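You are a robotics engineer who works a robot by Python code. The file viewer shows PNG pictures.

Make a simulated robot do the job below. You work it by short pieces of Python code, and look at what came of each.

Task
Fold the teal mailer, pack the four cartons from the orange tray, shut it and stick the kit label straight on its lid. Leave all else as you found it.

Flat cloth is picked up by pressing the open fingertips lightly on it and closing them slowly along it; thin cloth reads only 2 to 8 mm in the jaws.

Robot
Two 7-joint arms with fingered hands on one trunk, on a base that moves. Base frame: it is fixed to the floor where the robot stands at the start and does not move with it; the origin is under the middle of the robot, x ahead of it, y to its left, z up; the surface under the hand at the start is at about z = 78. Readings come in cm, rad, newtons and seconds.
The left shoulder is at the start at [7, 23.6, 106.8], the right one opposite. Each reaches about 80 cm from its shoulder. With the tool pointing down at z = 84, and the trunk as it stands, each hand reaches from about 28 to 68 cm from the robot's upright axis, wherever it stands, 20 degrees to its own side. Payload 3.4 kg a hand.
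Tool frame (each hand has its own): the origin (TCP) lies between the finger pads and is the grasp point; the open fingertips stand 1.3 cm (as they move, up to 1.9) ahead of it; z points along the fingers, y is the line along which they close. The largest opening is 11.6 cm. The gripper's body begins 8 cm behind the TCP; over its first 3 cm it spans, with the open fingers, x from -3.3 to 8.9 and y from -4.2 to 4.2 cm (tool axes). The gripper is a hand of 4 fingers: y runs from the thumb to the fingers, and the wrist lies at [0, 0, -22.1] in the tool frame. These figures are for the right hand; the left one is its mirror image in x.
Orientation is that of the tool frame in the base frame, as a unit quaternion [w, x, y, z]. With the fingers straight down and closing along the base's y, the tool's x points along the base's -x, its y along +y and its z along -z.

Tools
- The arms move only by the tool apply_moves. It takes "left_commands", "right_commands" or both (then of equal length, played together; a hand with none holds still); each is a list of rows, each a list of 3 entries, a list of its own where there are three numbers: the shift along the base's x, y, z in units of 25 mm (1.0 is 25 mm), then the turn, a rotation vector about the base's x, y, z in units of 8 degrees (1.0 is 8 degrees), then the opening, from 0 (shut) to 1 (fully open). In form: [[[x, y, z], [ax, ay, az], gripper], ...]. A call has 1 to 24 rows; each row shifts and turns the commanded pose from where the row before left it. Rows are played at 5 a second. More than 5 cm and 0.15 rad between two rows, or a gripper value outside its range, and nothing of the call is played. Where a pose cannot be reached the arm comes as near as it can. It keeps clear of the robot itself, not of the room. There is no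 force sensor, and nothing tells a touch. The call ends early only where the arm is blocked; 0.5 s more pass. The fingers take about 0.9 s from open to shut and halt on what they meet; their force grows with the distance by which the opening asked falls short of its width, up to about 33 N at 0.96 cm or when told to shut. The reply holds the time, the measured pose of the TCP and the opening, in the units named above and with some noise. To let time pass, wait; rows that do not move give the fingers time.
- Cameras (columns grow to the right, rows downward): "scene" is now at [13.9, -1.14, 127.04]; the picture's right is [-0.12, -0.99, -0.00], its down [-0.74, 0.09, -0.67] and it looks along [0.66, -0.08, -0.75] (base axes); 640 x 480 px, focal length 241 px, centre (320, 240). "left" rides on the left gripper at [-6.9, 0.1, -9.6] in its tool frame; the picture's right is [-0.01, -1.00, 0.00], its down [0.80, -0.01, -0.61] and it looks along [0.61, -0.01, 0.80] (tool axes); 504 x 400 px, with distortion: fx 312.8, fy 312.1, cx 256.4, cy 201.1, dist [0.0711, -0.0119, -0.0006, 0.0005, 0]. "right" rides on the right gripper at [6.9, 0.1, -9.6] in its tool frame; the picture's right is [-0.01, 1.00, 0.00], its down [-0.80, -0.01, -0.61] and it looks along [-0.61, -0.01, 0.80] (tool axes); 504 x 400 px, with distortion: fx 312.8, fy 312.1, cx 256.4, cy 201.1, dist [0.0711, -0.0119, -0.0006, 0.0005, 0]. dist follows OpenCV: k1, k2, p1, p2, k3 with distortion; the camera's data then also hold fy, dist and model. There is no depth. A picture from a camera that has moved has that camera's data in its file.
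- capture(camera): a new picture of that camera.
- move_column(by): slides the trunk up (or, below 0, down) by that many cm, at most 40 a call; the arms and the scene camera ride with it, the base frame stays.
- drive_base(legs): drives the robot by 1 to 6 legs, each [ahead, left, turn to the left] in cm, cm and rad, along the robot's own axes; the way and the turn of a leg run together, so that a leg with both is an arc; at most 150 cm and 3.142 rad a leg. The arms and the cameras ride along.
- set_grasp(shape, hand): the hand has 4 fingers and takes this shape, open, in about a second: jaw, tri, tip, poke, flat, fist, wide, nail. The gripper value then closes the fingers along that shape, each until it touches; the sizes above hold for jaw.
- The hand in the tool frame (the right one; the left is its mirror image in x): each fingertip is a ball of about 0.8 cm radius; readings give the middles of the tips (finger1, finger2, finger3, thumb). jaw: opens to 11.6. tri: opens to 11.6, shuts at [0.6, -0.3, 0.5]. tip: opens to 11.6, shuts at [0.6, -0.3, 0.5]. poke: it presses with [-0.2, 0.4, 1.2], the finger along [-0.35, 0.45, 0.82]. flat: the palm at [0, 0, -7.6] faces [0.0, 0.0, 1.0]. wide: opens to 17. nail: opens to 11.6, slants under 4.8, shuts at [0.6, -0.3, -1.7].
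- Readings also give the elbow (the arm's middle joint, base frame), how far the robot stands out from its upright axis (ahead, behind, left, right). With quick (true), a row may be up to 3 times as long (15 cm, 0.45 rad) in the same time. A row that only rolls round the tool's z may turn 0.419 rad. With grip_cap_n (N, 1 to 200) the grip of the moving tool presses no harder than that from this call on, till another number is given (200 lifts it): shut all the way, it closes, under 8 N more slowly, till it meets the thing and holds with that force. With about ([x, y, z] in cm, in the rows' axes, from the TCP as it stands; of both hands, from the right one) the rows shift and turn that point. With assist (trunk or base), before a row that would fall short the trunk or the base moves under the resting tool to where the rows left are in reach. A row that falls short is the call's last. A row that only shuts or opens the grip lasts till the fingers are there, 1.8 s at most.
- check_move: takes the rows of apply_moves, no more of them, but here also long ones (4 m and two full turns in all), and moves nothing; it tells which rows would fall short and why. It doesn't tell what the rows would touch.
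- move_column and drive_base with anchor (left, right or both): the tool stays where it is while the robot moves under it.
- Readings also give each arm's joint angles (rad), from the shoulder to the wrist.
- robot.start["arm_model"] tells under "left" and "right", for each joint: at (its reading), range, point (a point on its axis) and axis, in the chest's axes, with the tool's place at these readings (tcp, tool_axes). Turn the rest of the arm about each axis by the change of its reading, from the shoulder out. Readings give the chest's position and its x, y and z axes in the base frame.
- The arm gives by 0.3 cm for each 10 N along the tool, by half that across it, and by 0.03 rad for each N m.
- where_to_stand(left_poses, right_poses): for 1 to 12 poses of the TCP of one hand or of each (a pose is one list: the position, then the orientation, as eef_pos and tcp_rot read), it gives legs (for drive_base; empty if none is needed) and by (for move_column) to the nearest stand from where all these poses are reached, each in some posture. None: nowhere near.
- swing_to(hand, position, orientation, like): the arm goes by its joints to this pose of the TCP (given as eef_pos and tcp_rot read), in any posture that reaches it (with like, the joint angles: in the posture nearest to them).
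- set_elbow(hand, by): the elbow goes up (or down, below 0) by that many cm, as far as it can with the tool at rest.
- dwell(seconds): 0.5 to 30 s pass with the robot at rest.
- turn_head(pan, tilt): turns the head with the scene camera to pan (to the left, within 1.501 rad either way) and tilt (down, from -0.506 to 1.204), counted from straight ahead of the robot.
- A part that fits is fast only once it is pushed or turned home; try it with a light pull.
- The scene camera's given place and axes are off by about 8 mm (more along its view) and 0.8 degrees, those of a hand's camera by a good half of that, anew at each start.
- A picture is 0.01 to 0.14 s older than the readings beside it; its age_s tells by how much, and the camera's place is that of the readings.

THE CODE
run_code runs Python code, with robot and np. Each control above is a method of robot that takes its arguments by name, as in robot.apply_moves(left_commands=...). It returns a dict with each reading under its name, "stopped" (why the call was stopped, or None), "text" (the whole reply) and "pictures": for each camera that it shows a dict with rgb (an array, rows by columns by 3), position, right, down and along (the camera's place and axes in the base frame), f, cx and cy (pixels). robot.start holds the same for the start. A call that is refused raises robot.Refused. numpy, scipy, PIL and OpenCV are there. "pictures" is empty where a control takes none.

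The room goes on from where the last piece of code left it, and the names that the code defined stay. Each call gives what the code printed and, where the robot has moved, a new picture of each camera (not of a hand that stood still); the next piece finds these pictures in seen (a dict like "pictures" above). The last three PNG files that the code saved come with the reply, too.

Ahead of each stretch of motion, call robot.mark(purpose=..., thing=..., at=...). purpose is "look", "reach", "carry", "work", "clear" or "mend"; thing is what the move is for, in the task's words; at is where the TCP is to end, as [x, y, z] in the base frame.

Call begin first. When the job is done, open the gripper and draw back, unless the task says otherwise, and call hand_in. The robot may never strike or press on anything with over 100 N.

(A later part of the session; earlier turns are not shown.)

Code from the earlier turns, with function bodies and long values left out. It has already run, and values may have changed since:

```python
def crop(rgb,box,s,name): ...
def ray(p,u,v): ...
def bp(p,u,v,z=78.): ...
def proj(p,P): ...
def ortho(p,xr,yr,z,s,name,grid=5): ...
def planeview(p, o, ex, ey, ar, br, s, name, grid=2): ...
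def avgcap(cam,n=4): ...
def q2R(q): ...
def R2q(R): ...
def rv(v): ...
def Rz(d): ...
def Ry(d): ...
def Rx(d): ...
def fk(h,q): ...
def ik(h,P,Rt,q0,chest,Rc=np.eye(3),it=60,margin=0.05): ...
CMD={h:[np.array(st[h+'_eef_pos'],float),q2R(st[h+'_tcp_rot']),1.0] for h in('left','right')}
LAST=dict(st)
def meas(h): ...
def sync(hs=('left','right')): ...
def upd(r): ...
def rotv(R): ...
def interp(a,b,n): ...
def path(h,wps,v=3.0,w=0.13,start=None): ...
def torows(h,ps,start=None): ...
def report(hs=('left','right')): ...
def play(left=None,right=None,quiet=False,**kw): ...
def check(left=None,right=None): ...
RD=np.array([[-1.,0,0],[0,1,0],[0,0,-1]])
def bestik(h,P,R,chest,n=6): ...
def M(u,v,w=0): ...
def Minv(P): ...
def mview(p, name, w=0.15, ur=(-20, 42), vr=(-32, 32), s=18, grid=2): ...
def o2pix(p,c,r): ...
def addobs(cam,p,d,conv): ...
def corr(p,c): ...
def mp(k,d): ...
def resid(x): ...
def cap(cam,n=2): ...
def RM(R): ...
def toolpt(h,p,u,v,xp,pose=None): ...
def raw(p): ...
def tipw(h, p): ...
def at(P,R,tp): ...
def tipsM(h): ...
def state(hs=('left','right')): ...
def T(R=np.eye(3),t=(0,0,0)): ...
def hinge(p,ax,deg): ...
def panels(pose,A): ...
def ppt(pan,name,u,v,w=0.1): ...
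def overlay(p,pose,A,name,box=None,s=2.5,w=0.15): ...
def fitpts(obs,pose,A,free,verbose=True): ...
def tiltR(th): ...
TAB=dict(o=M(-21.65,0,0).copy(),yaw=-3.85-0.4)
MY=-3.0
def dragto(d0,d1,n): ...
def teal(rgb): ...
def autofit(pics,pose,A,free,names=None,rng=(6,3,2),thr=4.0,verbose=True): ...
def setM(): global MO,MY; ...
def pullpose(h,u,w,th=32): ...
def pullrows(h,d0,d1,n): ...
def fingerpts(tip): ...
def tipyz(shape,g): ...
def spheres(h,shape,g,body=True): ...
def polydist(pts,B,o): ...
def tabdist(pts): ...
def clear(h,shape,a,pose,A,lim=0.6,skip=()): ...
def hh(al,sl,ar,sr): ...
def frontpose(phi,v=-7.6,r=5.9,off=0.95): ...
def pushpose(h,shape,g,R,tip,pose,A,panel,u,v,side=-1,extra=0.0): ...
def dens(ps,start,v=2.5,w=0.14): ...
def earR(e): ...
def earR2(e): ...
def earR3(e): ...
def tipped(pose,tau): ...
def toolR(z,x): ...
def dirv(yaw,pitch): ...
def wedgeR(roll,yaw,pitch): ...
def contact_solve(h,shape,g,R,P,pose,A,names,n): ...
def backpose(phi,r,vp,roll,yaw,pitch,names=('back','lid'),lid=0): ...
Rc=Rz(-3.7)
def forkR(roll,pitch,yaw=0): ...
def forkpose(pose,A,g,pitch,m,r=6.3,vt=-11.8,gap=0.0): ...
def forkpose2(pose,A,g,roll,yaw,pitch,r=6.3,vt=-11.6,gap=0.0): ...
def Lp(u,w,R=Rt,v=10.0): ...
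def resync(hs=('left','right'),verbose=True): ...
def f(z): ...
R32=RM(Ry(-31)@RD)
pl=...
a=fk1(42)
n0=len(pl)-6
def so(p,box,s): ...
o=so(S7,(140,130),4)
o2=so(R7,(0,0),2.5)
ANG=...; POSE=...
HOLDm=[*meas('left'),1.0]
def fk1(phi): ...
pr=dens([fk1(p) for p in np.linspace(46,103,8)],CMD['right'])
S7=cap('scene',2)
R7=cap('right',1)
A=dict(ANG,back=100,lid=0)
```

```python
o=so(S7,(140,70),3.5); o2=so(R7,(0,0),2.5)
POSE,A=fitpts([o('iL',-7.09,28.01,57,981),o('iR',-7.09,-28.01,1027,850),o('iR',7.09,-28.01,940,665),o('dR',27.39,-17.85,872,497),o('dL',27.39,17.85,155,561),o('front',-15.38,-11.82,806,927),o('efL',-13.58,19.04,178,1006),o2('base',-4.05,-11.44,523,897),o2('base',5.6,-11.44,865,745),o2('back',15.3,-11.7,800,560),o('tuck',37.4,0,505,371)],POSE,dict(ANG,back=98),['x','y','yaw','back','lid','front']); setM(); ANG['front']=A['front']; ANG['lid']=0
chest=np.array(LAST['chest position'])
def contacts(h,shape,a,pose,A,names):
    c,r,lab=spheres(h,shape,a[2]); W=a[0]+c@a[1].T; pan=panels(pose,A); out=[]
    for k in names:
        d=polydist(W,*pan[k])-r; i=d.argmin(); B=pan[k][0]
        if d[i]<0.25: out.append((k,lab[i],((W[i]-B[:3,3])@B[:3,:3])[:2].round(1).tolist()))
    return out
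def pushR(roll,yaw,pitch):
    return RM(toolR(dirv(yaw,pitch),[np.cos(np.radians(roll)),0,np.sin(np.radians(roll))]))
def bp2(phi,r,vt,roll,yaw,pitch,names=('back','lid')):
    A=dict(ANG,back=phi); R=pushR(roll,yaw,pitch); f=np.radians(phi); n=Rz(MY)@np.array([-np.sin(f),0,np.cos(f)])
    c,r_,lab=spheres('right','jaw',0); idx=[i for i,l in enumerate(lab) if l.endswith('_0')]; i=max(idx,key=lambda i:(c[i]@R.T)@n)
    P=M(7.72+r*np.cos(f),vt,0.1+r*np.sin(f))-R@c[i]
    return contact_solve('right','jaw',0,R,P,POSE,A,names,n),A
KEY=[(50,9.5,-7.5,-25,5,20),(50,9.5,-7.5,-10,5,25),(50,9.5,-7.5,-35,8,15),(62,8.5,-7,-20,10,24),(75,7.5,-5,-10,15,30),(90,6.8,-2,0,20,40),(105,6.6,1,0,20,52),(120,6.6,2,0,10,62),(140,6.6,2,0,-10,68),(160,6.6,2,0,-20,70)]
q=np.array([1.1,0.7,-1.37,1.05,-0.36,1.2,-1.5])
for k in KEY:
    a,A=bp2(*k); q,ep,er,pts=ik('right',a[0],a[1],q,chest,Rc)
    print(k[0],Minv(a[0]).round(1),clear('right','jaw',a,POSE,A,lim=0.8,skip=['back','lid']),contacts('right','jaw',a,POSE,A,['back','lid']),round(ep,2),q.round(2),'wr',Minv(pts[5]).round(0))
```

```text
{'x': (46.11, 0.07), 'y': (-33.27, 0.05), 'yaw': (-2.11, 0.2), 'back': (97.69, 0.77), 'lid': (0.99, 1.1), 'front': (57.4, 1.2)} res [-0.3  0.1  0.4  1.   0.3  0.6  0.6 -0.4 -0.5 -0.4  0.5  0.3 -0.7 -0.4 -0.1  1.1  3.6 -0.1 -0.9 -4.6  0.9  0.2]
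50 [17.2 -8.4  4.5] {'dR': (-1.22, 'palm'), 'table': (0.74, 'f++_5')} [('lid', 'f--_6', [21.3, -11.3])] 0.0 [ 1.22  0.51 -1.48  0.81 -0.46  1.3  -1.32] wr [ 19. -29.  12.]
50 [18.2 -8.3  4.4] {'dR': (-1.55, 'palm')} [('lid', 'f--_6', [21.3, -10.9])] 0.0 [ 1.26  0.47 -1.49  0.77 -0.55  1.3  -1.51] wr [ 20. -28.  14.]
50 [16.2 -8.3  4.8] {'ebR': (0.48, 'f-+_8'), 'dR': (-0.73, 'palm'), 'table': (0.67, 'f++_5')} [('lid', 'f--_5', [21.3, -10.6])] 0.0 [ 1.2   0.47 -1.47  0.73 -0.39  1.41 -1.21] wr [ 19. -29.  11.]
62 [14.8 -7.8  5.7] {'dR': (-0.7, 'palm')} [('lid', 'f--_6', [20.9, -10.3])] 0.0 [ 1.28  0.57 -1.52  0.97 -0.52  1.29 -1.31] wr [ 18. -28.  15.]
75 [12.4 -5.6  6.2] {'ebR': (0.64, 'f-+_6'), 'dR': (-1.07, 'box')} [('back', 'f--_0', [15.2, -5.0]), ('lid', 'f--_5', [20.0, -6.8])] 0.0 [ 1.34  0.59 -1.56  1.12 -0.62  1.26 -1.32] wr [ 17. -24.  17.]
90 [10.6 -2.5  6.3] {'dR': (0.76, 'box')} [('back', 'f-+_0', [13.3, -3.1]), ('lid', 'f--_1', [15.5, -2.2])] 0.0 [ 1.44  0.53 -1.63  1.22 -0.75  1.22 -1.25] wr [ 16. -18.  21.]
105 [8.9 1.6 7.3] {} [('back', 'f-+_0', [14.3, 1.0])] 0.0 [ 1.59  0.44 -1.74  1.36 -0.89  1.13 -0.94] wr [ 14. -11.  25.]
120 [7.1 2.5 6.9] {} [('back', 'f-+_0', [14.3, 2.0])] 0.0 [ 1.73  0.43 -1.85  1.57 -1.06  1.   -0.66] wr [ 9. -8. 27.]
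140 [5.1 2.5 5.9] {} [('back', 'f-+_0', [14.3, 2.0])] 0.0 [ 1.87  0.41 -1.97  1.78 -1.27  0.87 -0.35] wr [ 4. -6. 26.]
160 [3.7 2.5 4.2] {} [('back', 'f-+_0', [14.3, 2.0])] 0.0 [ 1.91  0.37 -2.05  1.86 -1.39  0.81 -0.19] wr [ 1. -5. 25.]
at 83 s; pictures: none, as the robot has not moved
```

```python
ALLB=('back','lid','dR','ebR')
KEY2=[(47,10.0,-12.5,-22,8,17),(58,9.0,-11,-18,11,21),(70,7.8,-8.5,-12,16,28),(82,7.0,-5,-5,20,35),(94,6.7,-1.5,0,21,44),(106,6.6,1,0,19,52),(120,6.6,2,0,10,62),(134,6.6,2,0,-3,66),(148,6.6,2,0,-14,69),(160,6.6,2,0,-20,70)]
def bk(phi):
    K=np.array(KEY2); return bp2(phi,*[np.interp(phi,K[:,0],K[:,j]) for j in range(1,6)],names=ALLB)
def forearm(h,a,q,pose,A,rad=4.3):
    q,ep,er,pts=ik(h,a[0],a[1],q,np.array(LAST['chest position']),Rz(np.degrees(LAST['robot x, y, heading'][2]))); W=np.linspace(pts[3],pts[5],12)
    return q,round(ep+10*er,2),round(min((polydist(W,*v)-rad).min() for k,v in panels(pose,A).items() if not k.startswith('slot')),1)
H2=[M(2.0,24.3,0.75),RM(RD),0.36]
for k in KEY2:
    a,A=bk(k[0]); q,e,fa=forearm('right',a,q if k[0]>47 else [1.1,0.7,-1.37,1.05,-0.36,1.2,-1.5],POSE,A)
    print(k[0],Minv(a[0]).round(1),clear('right','jaw',a,POSE,A,lim=0.8,skip=ALLB),contacts('right','jaw',a,POSE,A,ALLB),e,'forearm',fa,clear('left','jaw',[H2[0]+[0,0,.8],H2[1],.36],POSE,A,lim=1.5,skip=['iL','sL']))
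A47=dict(ANG,back=46)
pr1=dens([fk1(p) for p in (90,77,64,52,42)],CMD['right'])
b=pr1[-1]; a=bk(47)[0]; n=Rz(MY)@np.array([-np.sin(.82),0,np.cos(.82)])
w1=[b[0]+Rz(MY)@[0.3,-9.8,0.6],forkR(28,10,1),0.36]; w2=[a[0]+Rz(MY)@[-0.8,-9.0,1.2],pushR(-5,6,14),0.0]; w3=[a[0]-n*0.7+[0,0,0.5],a[1],0.0]
pr2=dens([w1,w2,w3],b,v=2.2)
print([(k,c) for k,c in enumerate(clear('right','jaw',a_,POSE,A47,lim=0.3) for a_ in pr2) if c])
cur=CMD['left']
pl2=dens([[cur[0]+[-0.2,0.3,2.6],cur[1],0.95],[H2[0]+[0,0,3.3],H2[1],0.36]],cur,v=2.6)+[[H2[0]+[0,0,z],H2[1],0.36] for z in(2.1,1.2,0.7,0.3,0)]
print([(k,c) for k,c in enumerate(clear('left','jaw',a_,POSE,A47,lim=0.3) for a_ in pl2) if c]); print(len(pr1),len(pr2),len(pl2))
check(left=pl2,right=pr1+pr2)
```

```text
47 [ 18.  -13.2   4.4] {'table': (0.39, 'f++_5')} [('dR', 'f--_7', [21.8, -17.4])] 0.15 forearm 10.8 {'oL': (0.85, 'f--_0'), 'table': (0.23, 'f++_0')}
58 [ 15.8 -11.7   5.6] {} [('dR', 'f--_5', [21.0, -13.6])] 0.0 forearm 10.0 {'oL': (0.85, 'f--_0'), 'table': (0.23, 'f++_0')}
70 [14.  -9.1  5.8] {} [('dR', 'box', [19.8, -17.5])] 0.0 forearm 6.7 {'oL': (0.85, 'f--_0'), 'table': (0.23, 'f++_0')}
82 [11.7 -5.5  6.1] {} [('back', 'f--_0', [14.7, -5.0]), ('dR', 'box', [20.2, -13.4])] 0.0 forearm 3.1 {'oL': (0.85, 'f--_0'), 'table': (0.23, 'f++_0')}
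94 [10.1 -0.9  7.4] {} [('back', 'f-+_0', [14.4, -1.5]), ('lid', 'f--_0', [15.5, -0.3])] 0.0 forearm 1.5 {'oL': (0.85, 'f--_0'), 'table': (0.23, 'f++_0')}
106 [8.7 1.6 7.3] {} [('back', 'f-+_0', [14.3, 1.0])] 0.0 forearm 3.7 {'ebL': (1.12, 'f--_5'), 'oL': (0.85, 'f--_0'), 'table': (0.23, 'f++_0')}
120 [7.1 2.5 6.9] {} [('back', 'f-+_0', [14.3, 2.0])] 0.0 forearm 7.4 {'ebL': (-0.07, 'f--_5'), 'oL': (0.85, 'f--_0'), 'table': (0.23, 'f++_0')}
134 [5.7 2.5 6.3] {} [('back', 'f-+_0', [14.3, 2.0])] 0.0 forearm 11.3 {'ebL': (-0.24, 'f--_4'), 'oL': (0.85, 'f--_0'), 'table': (0.23, 'f++_0')}
148 [4.5 2.5 5.3] {} [('back', 'f-+_0', [14.3, 2.0])] 0.0 forearm 14.8 {'ebL': (0.54, 'f--_3'), 'oL': (0.85, 'f--_0'), 'table': (0.23, 'f++_0')}
160 [3.7 2.5 4.2] {} [('back', 'f-+_0', [14.3, 2.0])] 0.0 forearm 14.4 {'ebL': (1.02, 'f--_2'), 'oL': (0.85, 'f--_0'), 'table': (0.23, 'f++_0')}
[(1, {'ebR': (0.26, 'f-+_0')}), (2, {'ebR': (0.17, 'f-+_0')}), (3, {'ebR': (0.26, 'f-+_0')}), (13, {'dR': (-0.36, 'f--_5')}), (14, {'dR': (0.11, 'f--_7')})]
[(12, {'sL': (0.21, 'f--_0'), 'iL': (-0.06, 'f++_0'), 'table': (0.13, 'f++_0')}), (13, {'sL': (-0.05, 'f--_0'), 'iL': (-0.46, 'f++_0'), 'table': (-0.27, 'f++_0')}), (14, {'sL': (-0.16, 'f--_0'), 'iL': (-0.76, 'f++_0'), 'table': (-0.57, 'f++_0')})]
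5 15 15
left 15 rows: every row is in reach
left fingertips at the last pose, as now bent (base frame): [[51.1, -2.5, 78.2], [47.3, -2.2, 78.3], [46.8, -15.6, 78.3], [50.5, -15.7, 78.2]]
right 20 rows: right hand would fall short: row 15 (row 15: the arm is stretched; short by 0.7 cm and 0.07 rad; the last pose is in reach with the trunk moved by -5.0 cm; with assist the robot looks for a place from which the rows are in reach)
right fingertips at the last pose, as now bent (base frame): [[64.4, -48.0, 78.3], [60.8, -47.8, 79.6], [63.6, -45.7, 86.2], [67.1, -45.7, 84.8]]
at 83 s; pictures: scene
```

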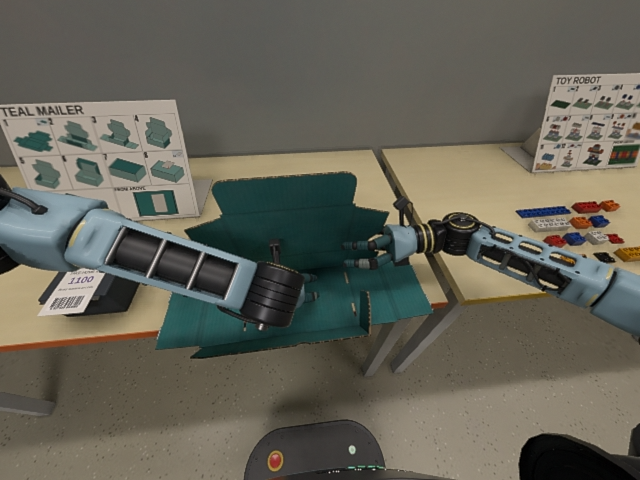

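```python
H2=[M(2.0,24.9,0.78),RM(RD),0.3]
cur=CMD['left']
pl2=dens([[cur[0]+[-0.2,0.3,2.6],cur[1],0.95],[H2[0]+[0,0,3.2],H2[1],0.3]],cur,v=2.8)+[[H2[0]+[0,0,z],H2[1],0.3] for z in(1.9,1.1,0.5,0)]
w1=[b[0]+Rz(MY)@[0.3,-9.8,0.5],forkR(28,10,0),0.36]
pr=pr1+dens([w1],b,v=2.0)
pl=[CMD['left']]*(len(pr1)+1)+pl2
robot.mark(purpose='reach',thing='teal mailer: hold its left side panel, go behind its back wall',at=[float(v) for v in w1[0]])
r=play(left=pl,right=pr); state()
S7=cap('scene',2); R7=cap('right',1); L7=cap('left',1)
overlay(S7,POSE,A47,'a.png',(140,100,460,390),3.5); overlay(R7,POSE,A47,'c.png')
```

```text
t 87.9
left pos [48.92 -8.66 79.68] err [-0.11 -0.2   0.87] rot err deg [ 0.1 -0.3 -0.1] w 3.47 q [1.866, 1.119, -2.065, 2.087, -1.574, 1.306, -0.609] elb [30.77, 14.8, 109.64]
right pos [ 58.46 -54.78  85.57] err [-0.14  0.03 -0.09] rot err deg [ 0.3 -0.1  0.1] w 4.22 q [1.023, 0.946, -1.283, 1.129, -0.304, 1.318, -2.318] elb [26.77, -76.6, 98.07]
left tcpM [ 1.9  24.7   1.65] tips tool [[-1.89, 2.59, 0.38], [1.89, 2.49, 0.43], [1.85, -2.49, 0.44], [-1.85, -2.37, 0.58]] 
   tipsM [[3.79, 27.28, 1.29], [0.01, 27.19, 1.21], [0.05, 22.21, 1.19], [3.75, 22.33, 1.08]]
right tcpM [ 13.13 -21.04   7.54] tips tool [[1.93, 3.0, 0.47], [-1.88, 2.87, 0.57], [-1.88, -3.03, 0.51], [1.89, -2.86, 0.49]] 
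   tipsM [[16.26, -21.08, 5.77], [12.85, -20.96, 4.07], [10.11, -20.03, 9.22], [13.51, -20.08, 10.84]]
at 88 s; pictures: scene, right, left, a.png, c.png
```

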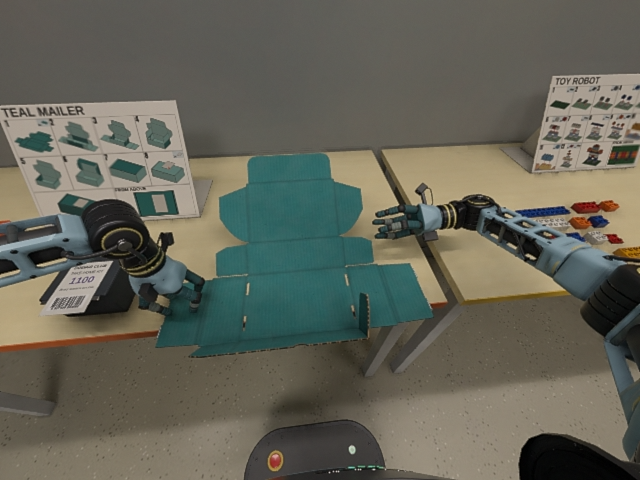

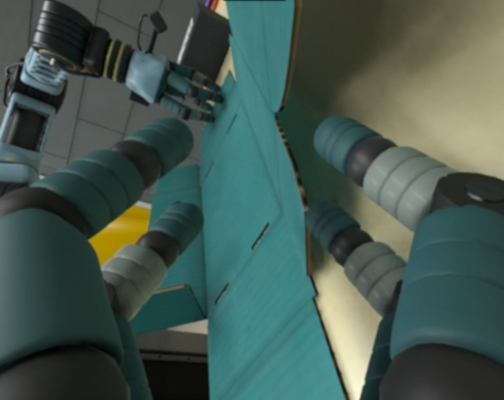

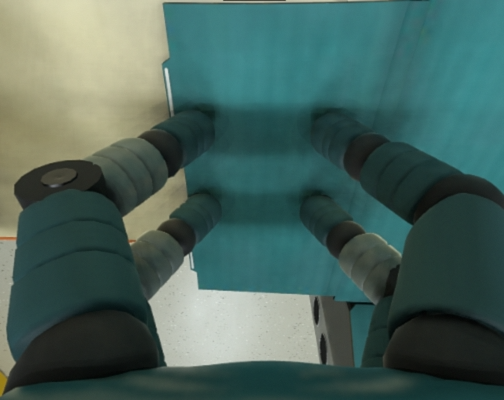

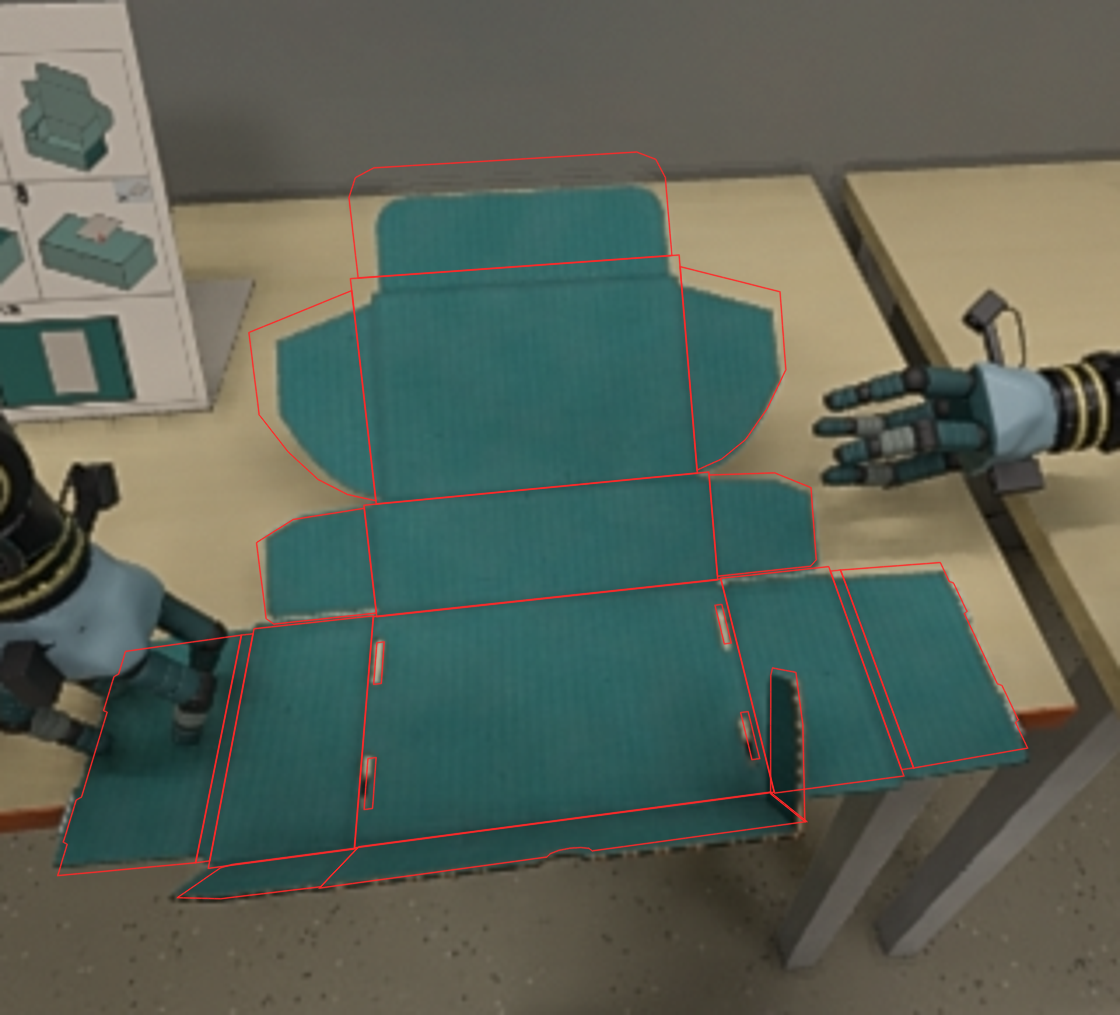

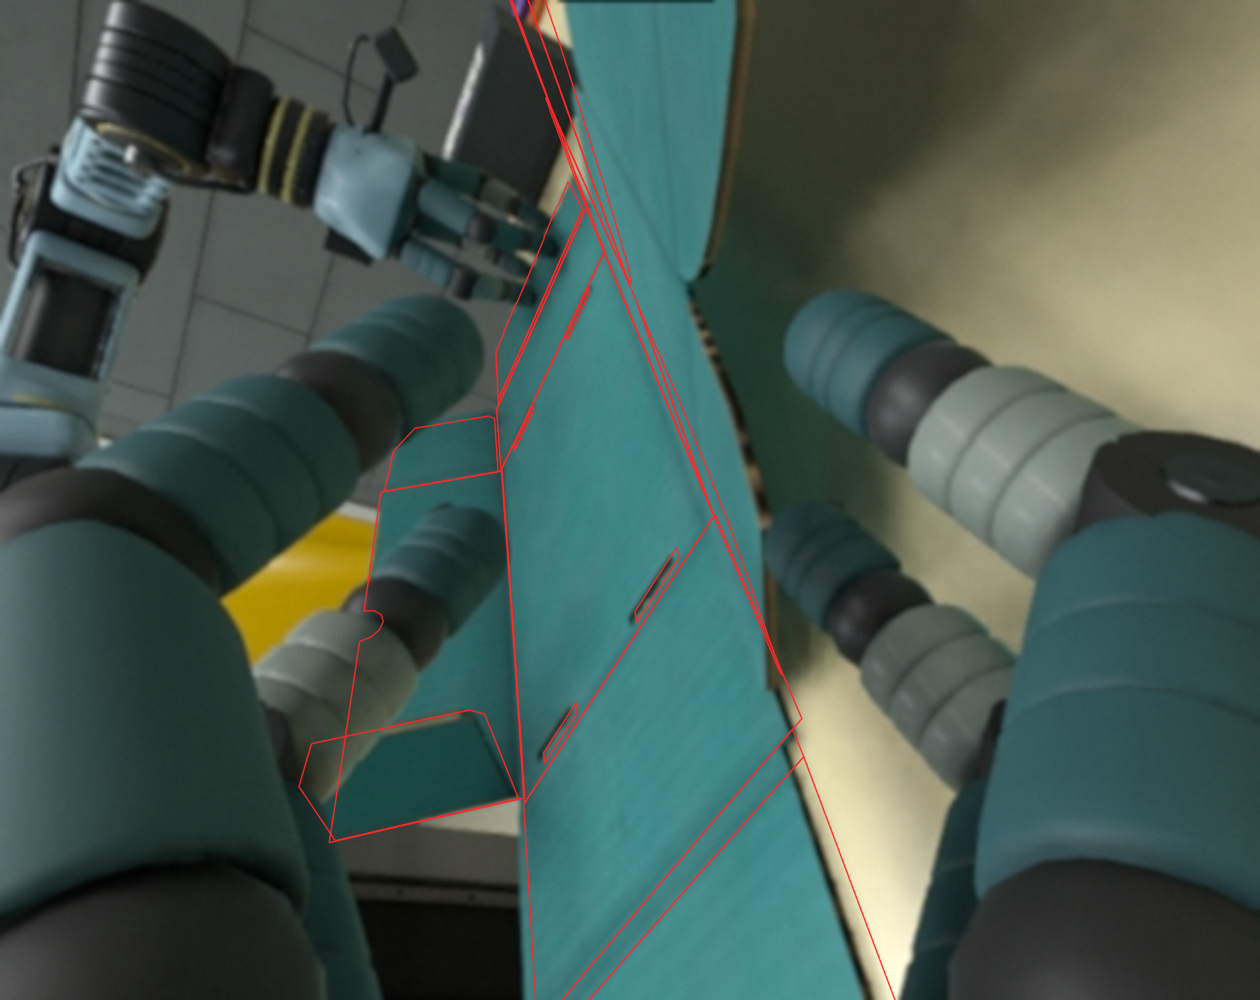

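```python
o=so(S7,(140,100),3.5); o2=so(R7,(0,0),2.5)
POSE,ANG=fitpts([o('iL',-7.09,28.01,57,866),o('iR',-7.09,-28.01,1027,760),o('iR',7.09,-28.01,944,572),o('dR',27.39,-17.85,771,311),o('dL',27.39,17.85,277,342),o('front',-15.38,-11.82,800,833),o('efL',-13.58,19.04,180,900),o2('base',-4.05,-11.44,557,737),o2('base',4.05,-11.44,652,590),o2('back',15.3,-11.7,692,286),o('tuck',37.4,0,517,192),o2('ebR',13.58,-19.04,770,525)],POSE,dict(ANG,back=36),['x','y','yaw','back','lid','front','ebR']); setM()
rng=np.random.default_rng(1); cS,rS,lS=spheres('right','jaw',0); chest=np.array(LAST['chest position']); Rc=Rz(np.degrees(LAST['robot x, y, heading'][2]))
SH=chest+Rc@[6.68,-23.5,0]
def evalp(phi,prm):
    a,A=bp2(phi,*prm,names=ALLB); W=a[0]+cS@a[1].T; pan=panels(POSE,A); tb=(tabdist(W)-rS).min()
    best=None
    for k in ALLB:
        d=polydist(W,*pan[k])-rS; i=d.argmin(); B=pan[k][0]; qq=((W[i]-B[:3,3])@B[:3,:3])[:2]
        if best is None or d[i]<best[0]: best=(d[i],k,qq)
    r=best[2][0]-7.72; lev=max(0,min(abs(best[2][1]),18)-11)*(2 if best[1]=='ebR' else 1)
    reach=np.linalg.norm(a[0]-22.1*a[1][:,2]-SH)
    return 3*lev/r+0.06*max(0,r-8)+5*max(0,0.7-tb)+2*max(0,reach-56.3)+(5 if best[0]>0.05 else 0),a,best,tb,reach
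PH=[41,48,56,64,73,83,94]; cand={}
for phi in PH:
    L=[]
    for i in range(700):
        prm=[rng.uniform(6.5,15),rng.uniform(-15,-2),rng.uniform(-55,15),rng.uniform(-15,28),rng.uniform(0,48)]
        L.append((evalp(phi,prm)[0],prm))
    L.sort(key=lambda t:t[0]); cand[phi]=[(c,p,evalp(phi,p)) for c,p in L[:120]]
def tr(a,b): return 0.012*np.linalg.norm(a[0]-b[0])**2+3*np.linalg.norm(rotv(a[1]@b[1].T))**2
cost=[c+0.3*tr(e[1],CMD['right']) for c,p,e in cand[PH[0]]]; back=[]
for p0,p1 in zip(PH[:-1],PH[1:]):
    Mx=np.array([[cost[i]+tr(e0[1],e1[1]) for i,(c0_,_,e0) in enumerate(cand[p0])] for c1,_,e1 in cand[p1]]); back.append(Mx.argmin(1)); cost=Mx.min(1)+[c for c,_,_ in cand[p1]]
a106=bk(106)[0]; i=int(np.argmin(cost+np.array([tr(e[1],a106) for _,_,e in cand[PH[-1]]]))); idx=[i]
for bk_ in back[::-1]: i=bk_[i]; idx.append(i)
for phi,i in zip(PH,idx[::-1]):
    c,p,e=cand[phi][i]; print(phi,np.round(p,1),round(c,2),Minv(e[1][0]).round(1),e[2][1],e[2][2].round(1),round(e[3],1),round(e[4],1))
```

```text
{'x': (46.06, 0.08), 'y': (-33.2, 0.09), 'yaw': (-3.18, 0.18), 'back': (34.03, 0.64), 'lid': (0.51, 1.67), 'front': (55.19, 1.37), 'ebR': (1.75, 0.61)} res [-0.1  0.3  0.2 -0.8 -0.1 -0.9  0.1 -0.7 -0.4 -0.1  0.9  0.5 -2.1 -0.7  0.2 -1.   0.7  0.4  0.2  2.6  0.5  0.4 -0.  -0.3]
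41 [ 14.5 -10.5  -2.1 -12.2   8. ] 1.76 [ 23.3 -11.5   5.5] dR [ 23.2 -17.8] 1.3 56.2
48 [12.9 -9.6  8.3 -8.4 11. ] 1.83 [ 21.9 -10.5   6. ] dR [ 22.3 -18.8] 1.7 55.6
56 [ 9.1 -7.4  0.8 -0.1  4.5] 0.3 [17.2 -8.   5.3] dR [ 19.5 -11.3] 0.7 55.0
64 [ 9.3 -6.6  1.5  6.9 11.2] 0.29 [15.9 -7.   6.8] lid [ 20.6 -10. ] 2.8 54.6
73 [ 6.8 -5.2 -1.4 17.  16.5] 0.18 [12.7 -5.4  5.5] lid [18.7 -8.1] 1.7 54.6
83 [ 7.2 -2.8 -2.2 17.  18.3] 0.0 [11.4 -3.1  6.3] back [14.9 -2.8] 2.6 52.9
94 [ 6.9 -3.8 -2.4 13.5 35. ] 0.0 [10.1 -3.5  7.8] back [14.7 -3.8] 5.5 48.2
at 88 s; pictures: none, as the robot has not moved
```

```python
KEY2=[(41,13.8,-12.5,-3,-11,6),(48,11.6,-9.6,0,-5,4),(56,9.2,-7.4,0,1,4.5),(64,8.2,-6.4,0,8,10),(73,7.1,-5.2,0,16,16),(83,6.9,-3,0,18,23),(94,6.8,-1.3,0,19,36),(106,6.6,1,0,19,50),(120,6.6,2,0,10,61),(134,6.6,2,0,-3,66),(148,6.6,2,0,-14,69),(160,6.6,2,0,-20,70)]
HOLDm=[*meas('left'),0.3]; q=np.array(LAST['right_joint angles'])
for phi in(41,44.5,48,52,56,60,64,68,73,78,83,88,94,100,106,120,134,148):
    a,A=bk(phi); q,e,fa=forearm('right',a,q,POSE,A)
    print(phi,Minv(a[0]).round(1),clear('right','jaw',a,POSE,A,lim=0.8,skip=ALLB),contacts('right','jaw',a,POSE,A,ALLB),e,'fa',fa,clear('left','jaw',HOLDm,POSE,A,lim=1.0,skip=['iL','sL']))
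a=bk(41)[0]
w1=[M(15.0,-21.5,6.3),pushR(14,-8,8),0.05]; w2=[M(18.6,-19.8,5.4),pushR(0,-15,6),0.0]; w3=[M(21.3,-16.4,5.1),pushR(-3,-13,6),0.0]
pr2=dens([w1,w2,w3,a],CMD['right'],v=1.6)
print([(k,c) for k,c in enumerate(clear('right','jaw',a_,POSE,ANG,lim=0.7) for a_ in pr2) if c])
pr3=dens([bk(p)[0] for p in(44.5,48,52,56,60,64,68,73,78,83)],pr2[-1]); print(len(pr2),len(pr3)); check(right=pr2+pr3)
```

```text
41 [ 22.5 -13.4   5.3] {} [('dR', 'f--_7', [22.8, -18.1])] 0.0 fa 8.6 {'table': (0.31, 'f+-_0')}
44.5 [ 21.2 -11.9   5.5] {} [('dR', 'f--_5', [22.4, -14.9])] 0.0 fa 8.0 {'table': (0.31, 'f+-_0')}
48 [ 19.9 -10.3   5.6] {} [('dR', 'f--_5', [21.5, -13.5])] 0.0 fa 7.2 {'table': (0.31, 'f+-_0')}
52 [18.5 -9.1  5.6] {} [('dR', 'f--_5', [20.6, -12.4])] 0.0 fa 6.9 {'table': (0.31, 'f+-_0')}
56 [17.1 -7.9  5.4] {} [('lid', 'f--_5', [19.7, -11.3]), ('dR', 'f--_5', [19.7, -11.3])] 0.0 fa 6.4 {'table': (0.31, 'f+-_0')}
60 [16.2 -7.3  5.6] {} [('lid', 'f--_5', [19.6, -10.6]), ('dR', 'f--_5', [19.6, -10.6])] 0.0 fa 7.4 {'table': (0.31, 'f+-_0')}
64 [15.2 -6.8  5.8] {} [('lid', 'f--_5', [19.5, -9.9]), ('dR', 'f--_6', [19.5, -10.8])] 0.0 fa 7.2 {'table': (0.31, 'f+-_0')}
68 [14.2 -6.2  5.8] {} [('lid', 'f--_5', [19.3, -9.1])] 0.0 fa 6.4 {'table': (0.31, 'f+-_0')}
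73 [12.9 -5.4  5.8] {} [('back', 'f--_1', [15.7, -5.8]), ('lid', 'f--_5', [19.0, -8.2])] 0.0 fa 5.4 {'table': (0.31, 'f+-_0')}
78 [12.  -4.3  6. ] {} [('back', 'f--_0', [14.7, -4.1]), ('lid', 'f--_1', [15.6, -4.6]), ('dR', 'box', [17.5, -13.7])] 0.0 fa 4.4 {'table': (0.31, 'f+-_0')}
83 [11.4 -3.3  6.1] {} [('back', 'f--_0', [14.6, -3.0]), ('lid', 'f--_1', [15.5, -3.5])] 0.0 fa 3.4 {'table': (0.31, 'f+-_0')}
88 [10.8 -2.6  6.2] {} [('back', 'f--_0', [14.6, -2.2]), ('lid', 'f--_1', [15.5, -2.6])] 0.0 fa 2.7 {'table': (0.31, 'f+-_0')}
94 [10.1 -0.8  7.6] {} [('back', 'f-+_0', [14.5, -1.3]), ('lid', 'f--_0', [15.8, -0.3])] 0.0 fa 1.8 {'table': (0.31, 'f+-_0')}
100 [9.4 0.4 7.4] {} [('back', 'f-+_0', [14.4, -0.2]), ('lid', 'f--_0', [15.5, 1.0])] 0.0 fa 2.4 {'table': (0.31, 'f+-_0')}
106 [8.7 1.6 7.3] {} [('back', 'f-+_0', [14.3, 1.0])] 0.0 fa 4.1 {'table': (0.31, 'f+-_0')}
120 [7.1 2.5 7. ] {} [('back', 'f-+_0', [14.3, 2.0])] 0.0 fa 7.9 {'ebL': (0.53, 'f--_5'), 'table': (0.31, 'f+-_0')}
134 [5.7 2.5 6.3] {} [('back', 'f-+_0', [14.3, 2.0])] 0.0 fa 11.9 {'ebL': (0.27, 'f--_4'), 'table': (0.31, 'f+-_0')}
148 [4.5 2.5 5.3] {} [('back', 'f-+_0', [14.3, 2.0])] 0.0 fa 14.9 {'ebL': (0.92, 'f--_3'), 'table': (0.31, 'f+-_0')}
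[(5, {'dR': (0.47, 'f--_0')}), (6, {'dR': (-0.19, 'f--_1')}), (7, {'dR': (-0.96, 'f--_3'), 'table': (0.65, 'f++_5')}), (8, {'dR': (-0.89, 'f--_3')}), (9, {'dR': (-0.73, 'f--_4')}), (10, {'dR': (-0.92, 'f--_4')})]
11 10
right 21 rows: every row is in reach
right fingertips at the last pose, as now bent (base frame): [[58.9, -37.5, 81.0], [55.2, -38.3, 81.5], [55.3, -35.9, 86.9], [59.0, -35.1, 86.3]]
at 88 s; pictures: scene
```

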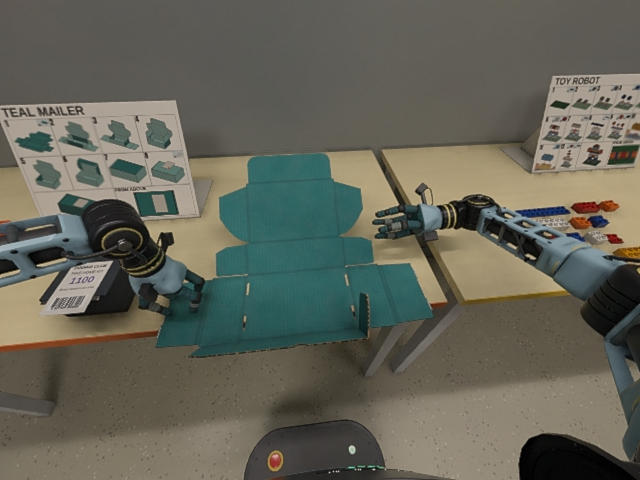

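```python
w1=[M(15.6,-21.6,6.2),pushR(12,-9,8),0.0]; w2=[M(20.2,-21.0,5.3),pushR(0,-17,6),0.0]; w3=[M(22.2,-17.3,5.1),pushR(-3,-15,6),0.0]
pr2=dens([w1,w2,w3,bk(41)[0]],CMD['right'],v=1.7)
print([(k,c) for k,c in enumerate(clear('right','jaw',a_,POSE,ANG,lim=0.7) for a_ in pr2) if c])
t=robot.check_move(right_commands=torows('right',pr2+pr3))['text']; print(t)
if t.startswith('every'):
    robot.mark(purpose='work',thing='back wall of the teal mailer',at=[float(v) for v in bk(148)[0][0]])
    r=play(right=pr2+pr3); state()
    S7=cap('scene',2); R7=cap('right',1); A=dict(ANG,back=83)
    overlay(S7,POSE,A,'a.png',(140,70,460,390),3.5); overlay(R7,POSE,A,'c.png')
```

```text
[(7, {'dR': (0.39, 'f--_2')}), (8, {'dR': (-0.27, 'f--_3'), 'table': (0.66, 'f++_5')}), (9, {'dR': (-0.83, 'f--_4')}), (10, {'dR': (-0.89, 'f--_4')}), (11, {'dR': (-0.92, 'f--_4')})]
every row is in reach
right fingertips at the last pose, as now bent (base frame): [[58.9, -37.5, 81.0], [55.2, -38.3, 81.4], [55.3, -35.9, 86.8], [59.0, -35.1, 86.3]]
t 92.9
right pos [ 57.27 -37.25  84.  ] err [-0.02 -0.15 -0.11] rot err deg [ 0.5 -0.1  0. ] w 0.0 q [1.304, 0.55, -1.588, 1.093, -0.478, 1.26, -1.587] elb [35.37, -68.34, 100.13]
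left tcpM [ 1.49 24.64  1.65] tips tool [[-1.86, 2.59, 0.47], [1.88, 2.6, 0.48], [1.99, -2.59, 0.52], [-1.93, -2.46, 0.38]] 
   tipsM [[3.31, 27.26, 1.19], [-0.43, 27.21, 1.18], [-0.46, 22.02, 1.12], [3.46, 22.21, 1.27]]
right tcpM [11.41 -3.42  5.97] tips tool [[1.93, 0.59, 0.48], [-1.94, 0.51, 0.47], [-1.94, -0.34, 0.3], [1.97, -0.27, 0.31]] 
   tipsM [[13.13, -2.73, 5.03], [9.42, -3.72, 5.54], [9.47, -3.53, 6.39], [13.21, -2.53, 5.88]]
at 93 s; pictures: scene, right, a.png, c.png
```

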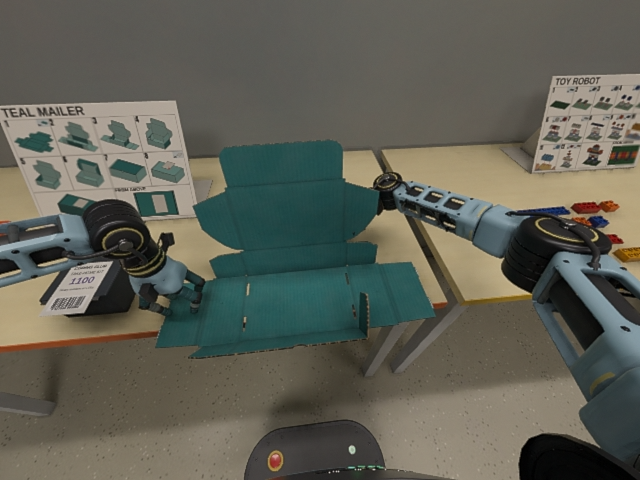

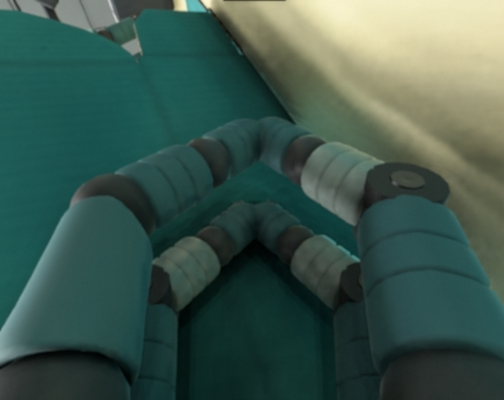

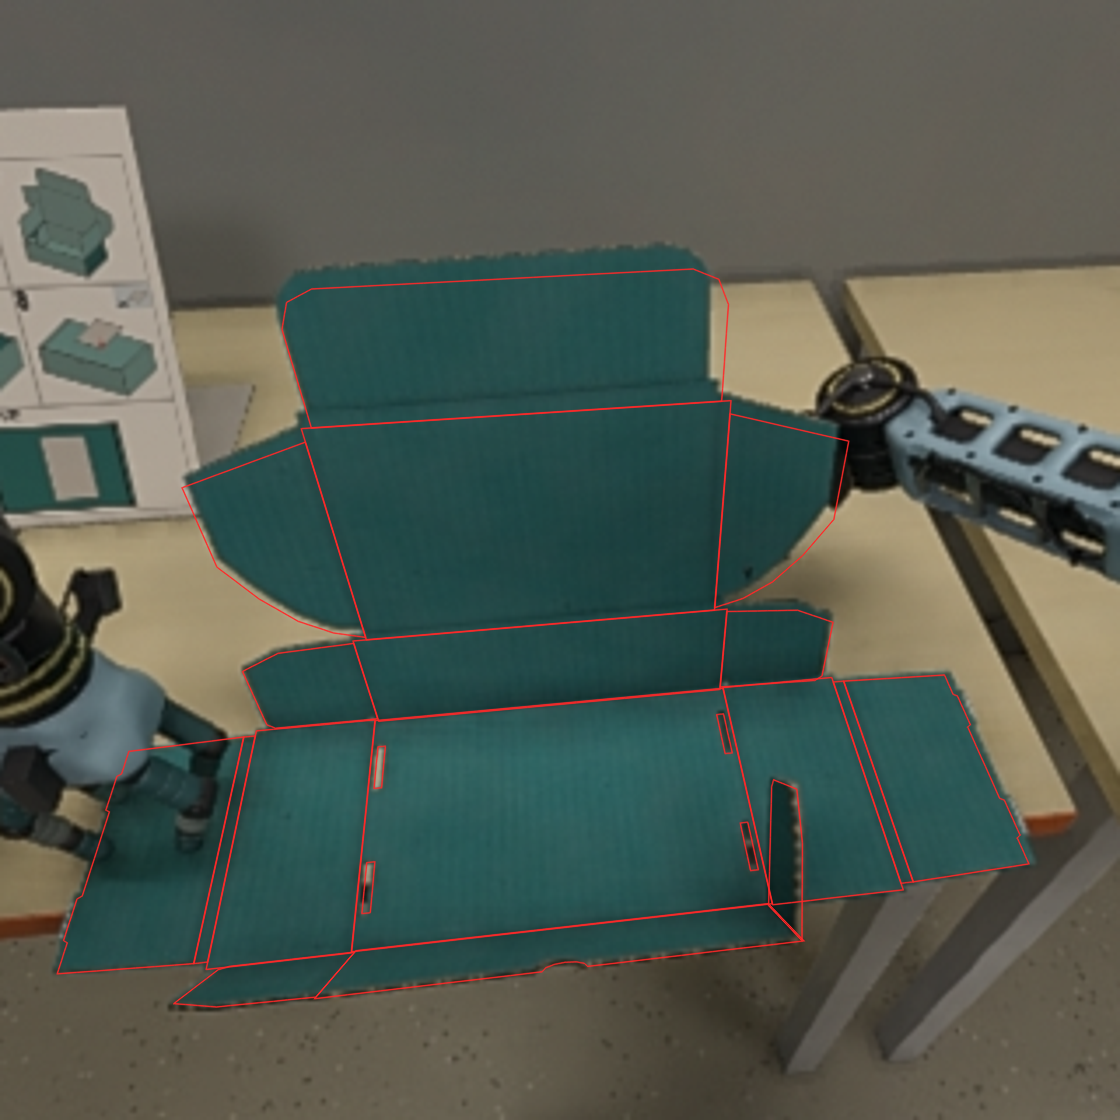

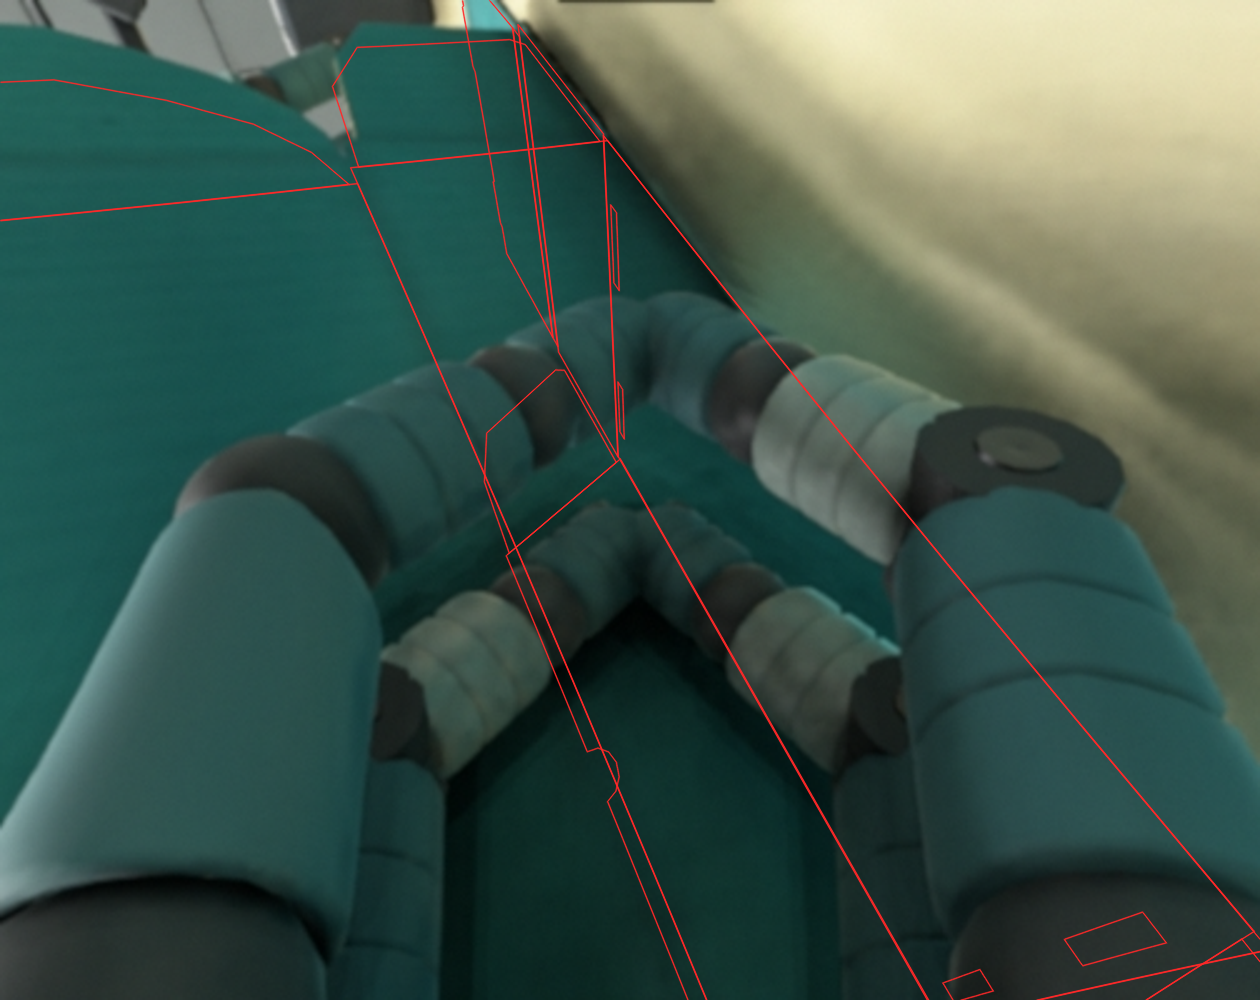

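```python
pr=dens([bk(p)[0] for p in(88,94,100,106,113,120,127,134)],CMD['right'],w=0.149)
print(len(pr)); check(right=pr)
r=play(right=pr); state()
S7=cap('scene',2); R7=cap('right',1); A=dict(ANG,back=132)
overlay(S7,POSE,A,'a.png',(110,170,490,470),3.2); overlay(R7,POSE,A,'c.png')
```

```text
8
right 8 rows: every row is in reach
right fingertips at the last pose, as now bent (base frame): [[53.7, -31.5, 83.6], [49.9, -31.2, 83.7], [49.9, -30.4, 84.0], [53.7, -30.8, 84.2]]
t 95.2
right pos [ 51.87 -31.05  84.26] err [-0.   -0.04 -0.07] rot err deg [ 0.3 -0.2 -0.1] w 0.0 q [1.958, 0.391, -2.073, 1.749, -1.073, 0.789, -0.471] elb [36.31, -64.72, 114.97]
left tcpM [ 1.57 24.54  1.39] tips tool [[-1.87, 1.78, 0.25], [1.94, 1.66, 0.23], [1.91, -2.2, 0.26], [-1.86, -2.06, 0.23]] 
   tipsM [[3.41, 26.35, 1.13], [-0.4, 26.17, 1.15], [-0.3, 22.31, 1.15], [3.47, 22.52, 1.18]]
right tcpM [5.68 2.47 6.23] tips tool [[1.93, 0.59, 0.48], [-1.88, 0.41, 0.34], [-1.97, -0.43, 0.39], [1.97, -0.27, 0.31]] 
   tipsM [[7.62, 2.11, 5.59], [3.81, 2.25, 5.71], [3.72, 3.04, 6.01], [7.66, 2.82, 6.1]]
at 95 s; pictures: scene, right, left, a.png, c.png
```

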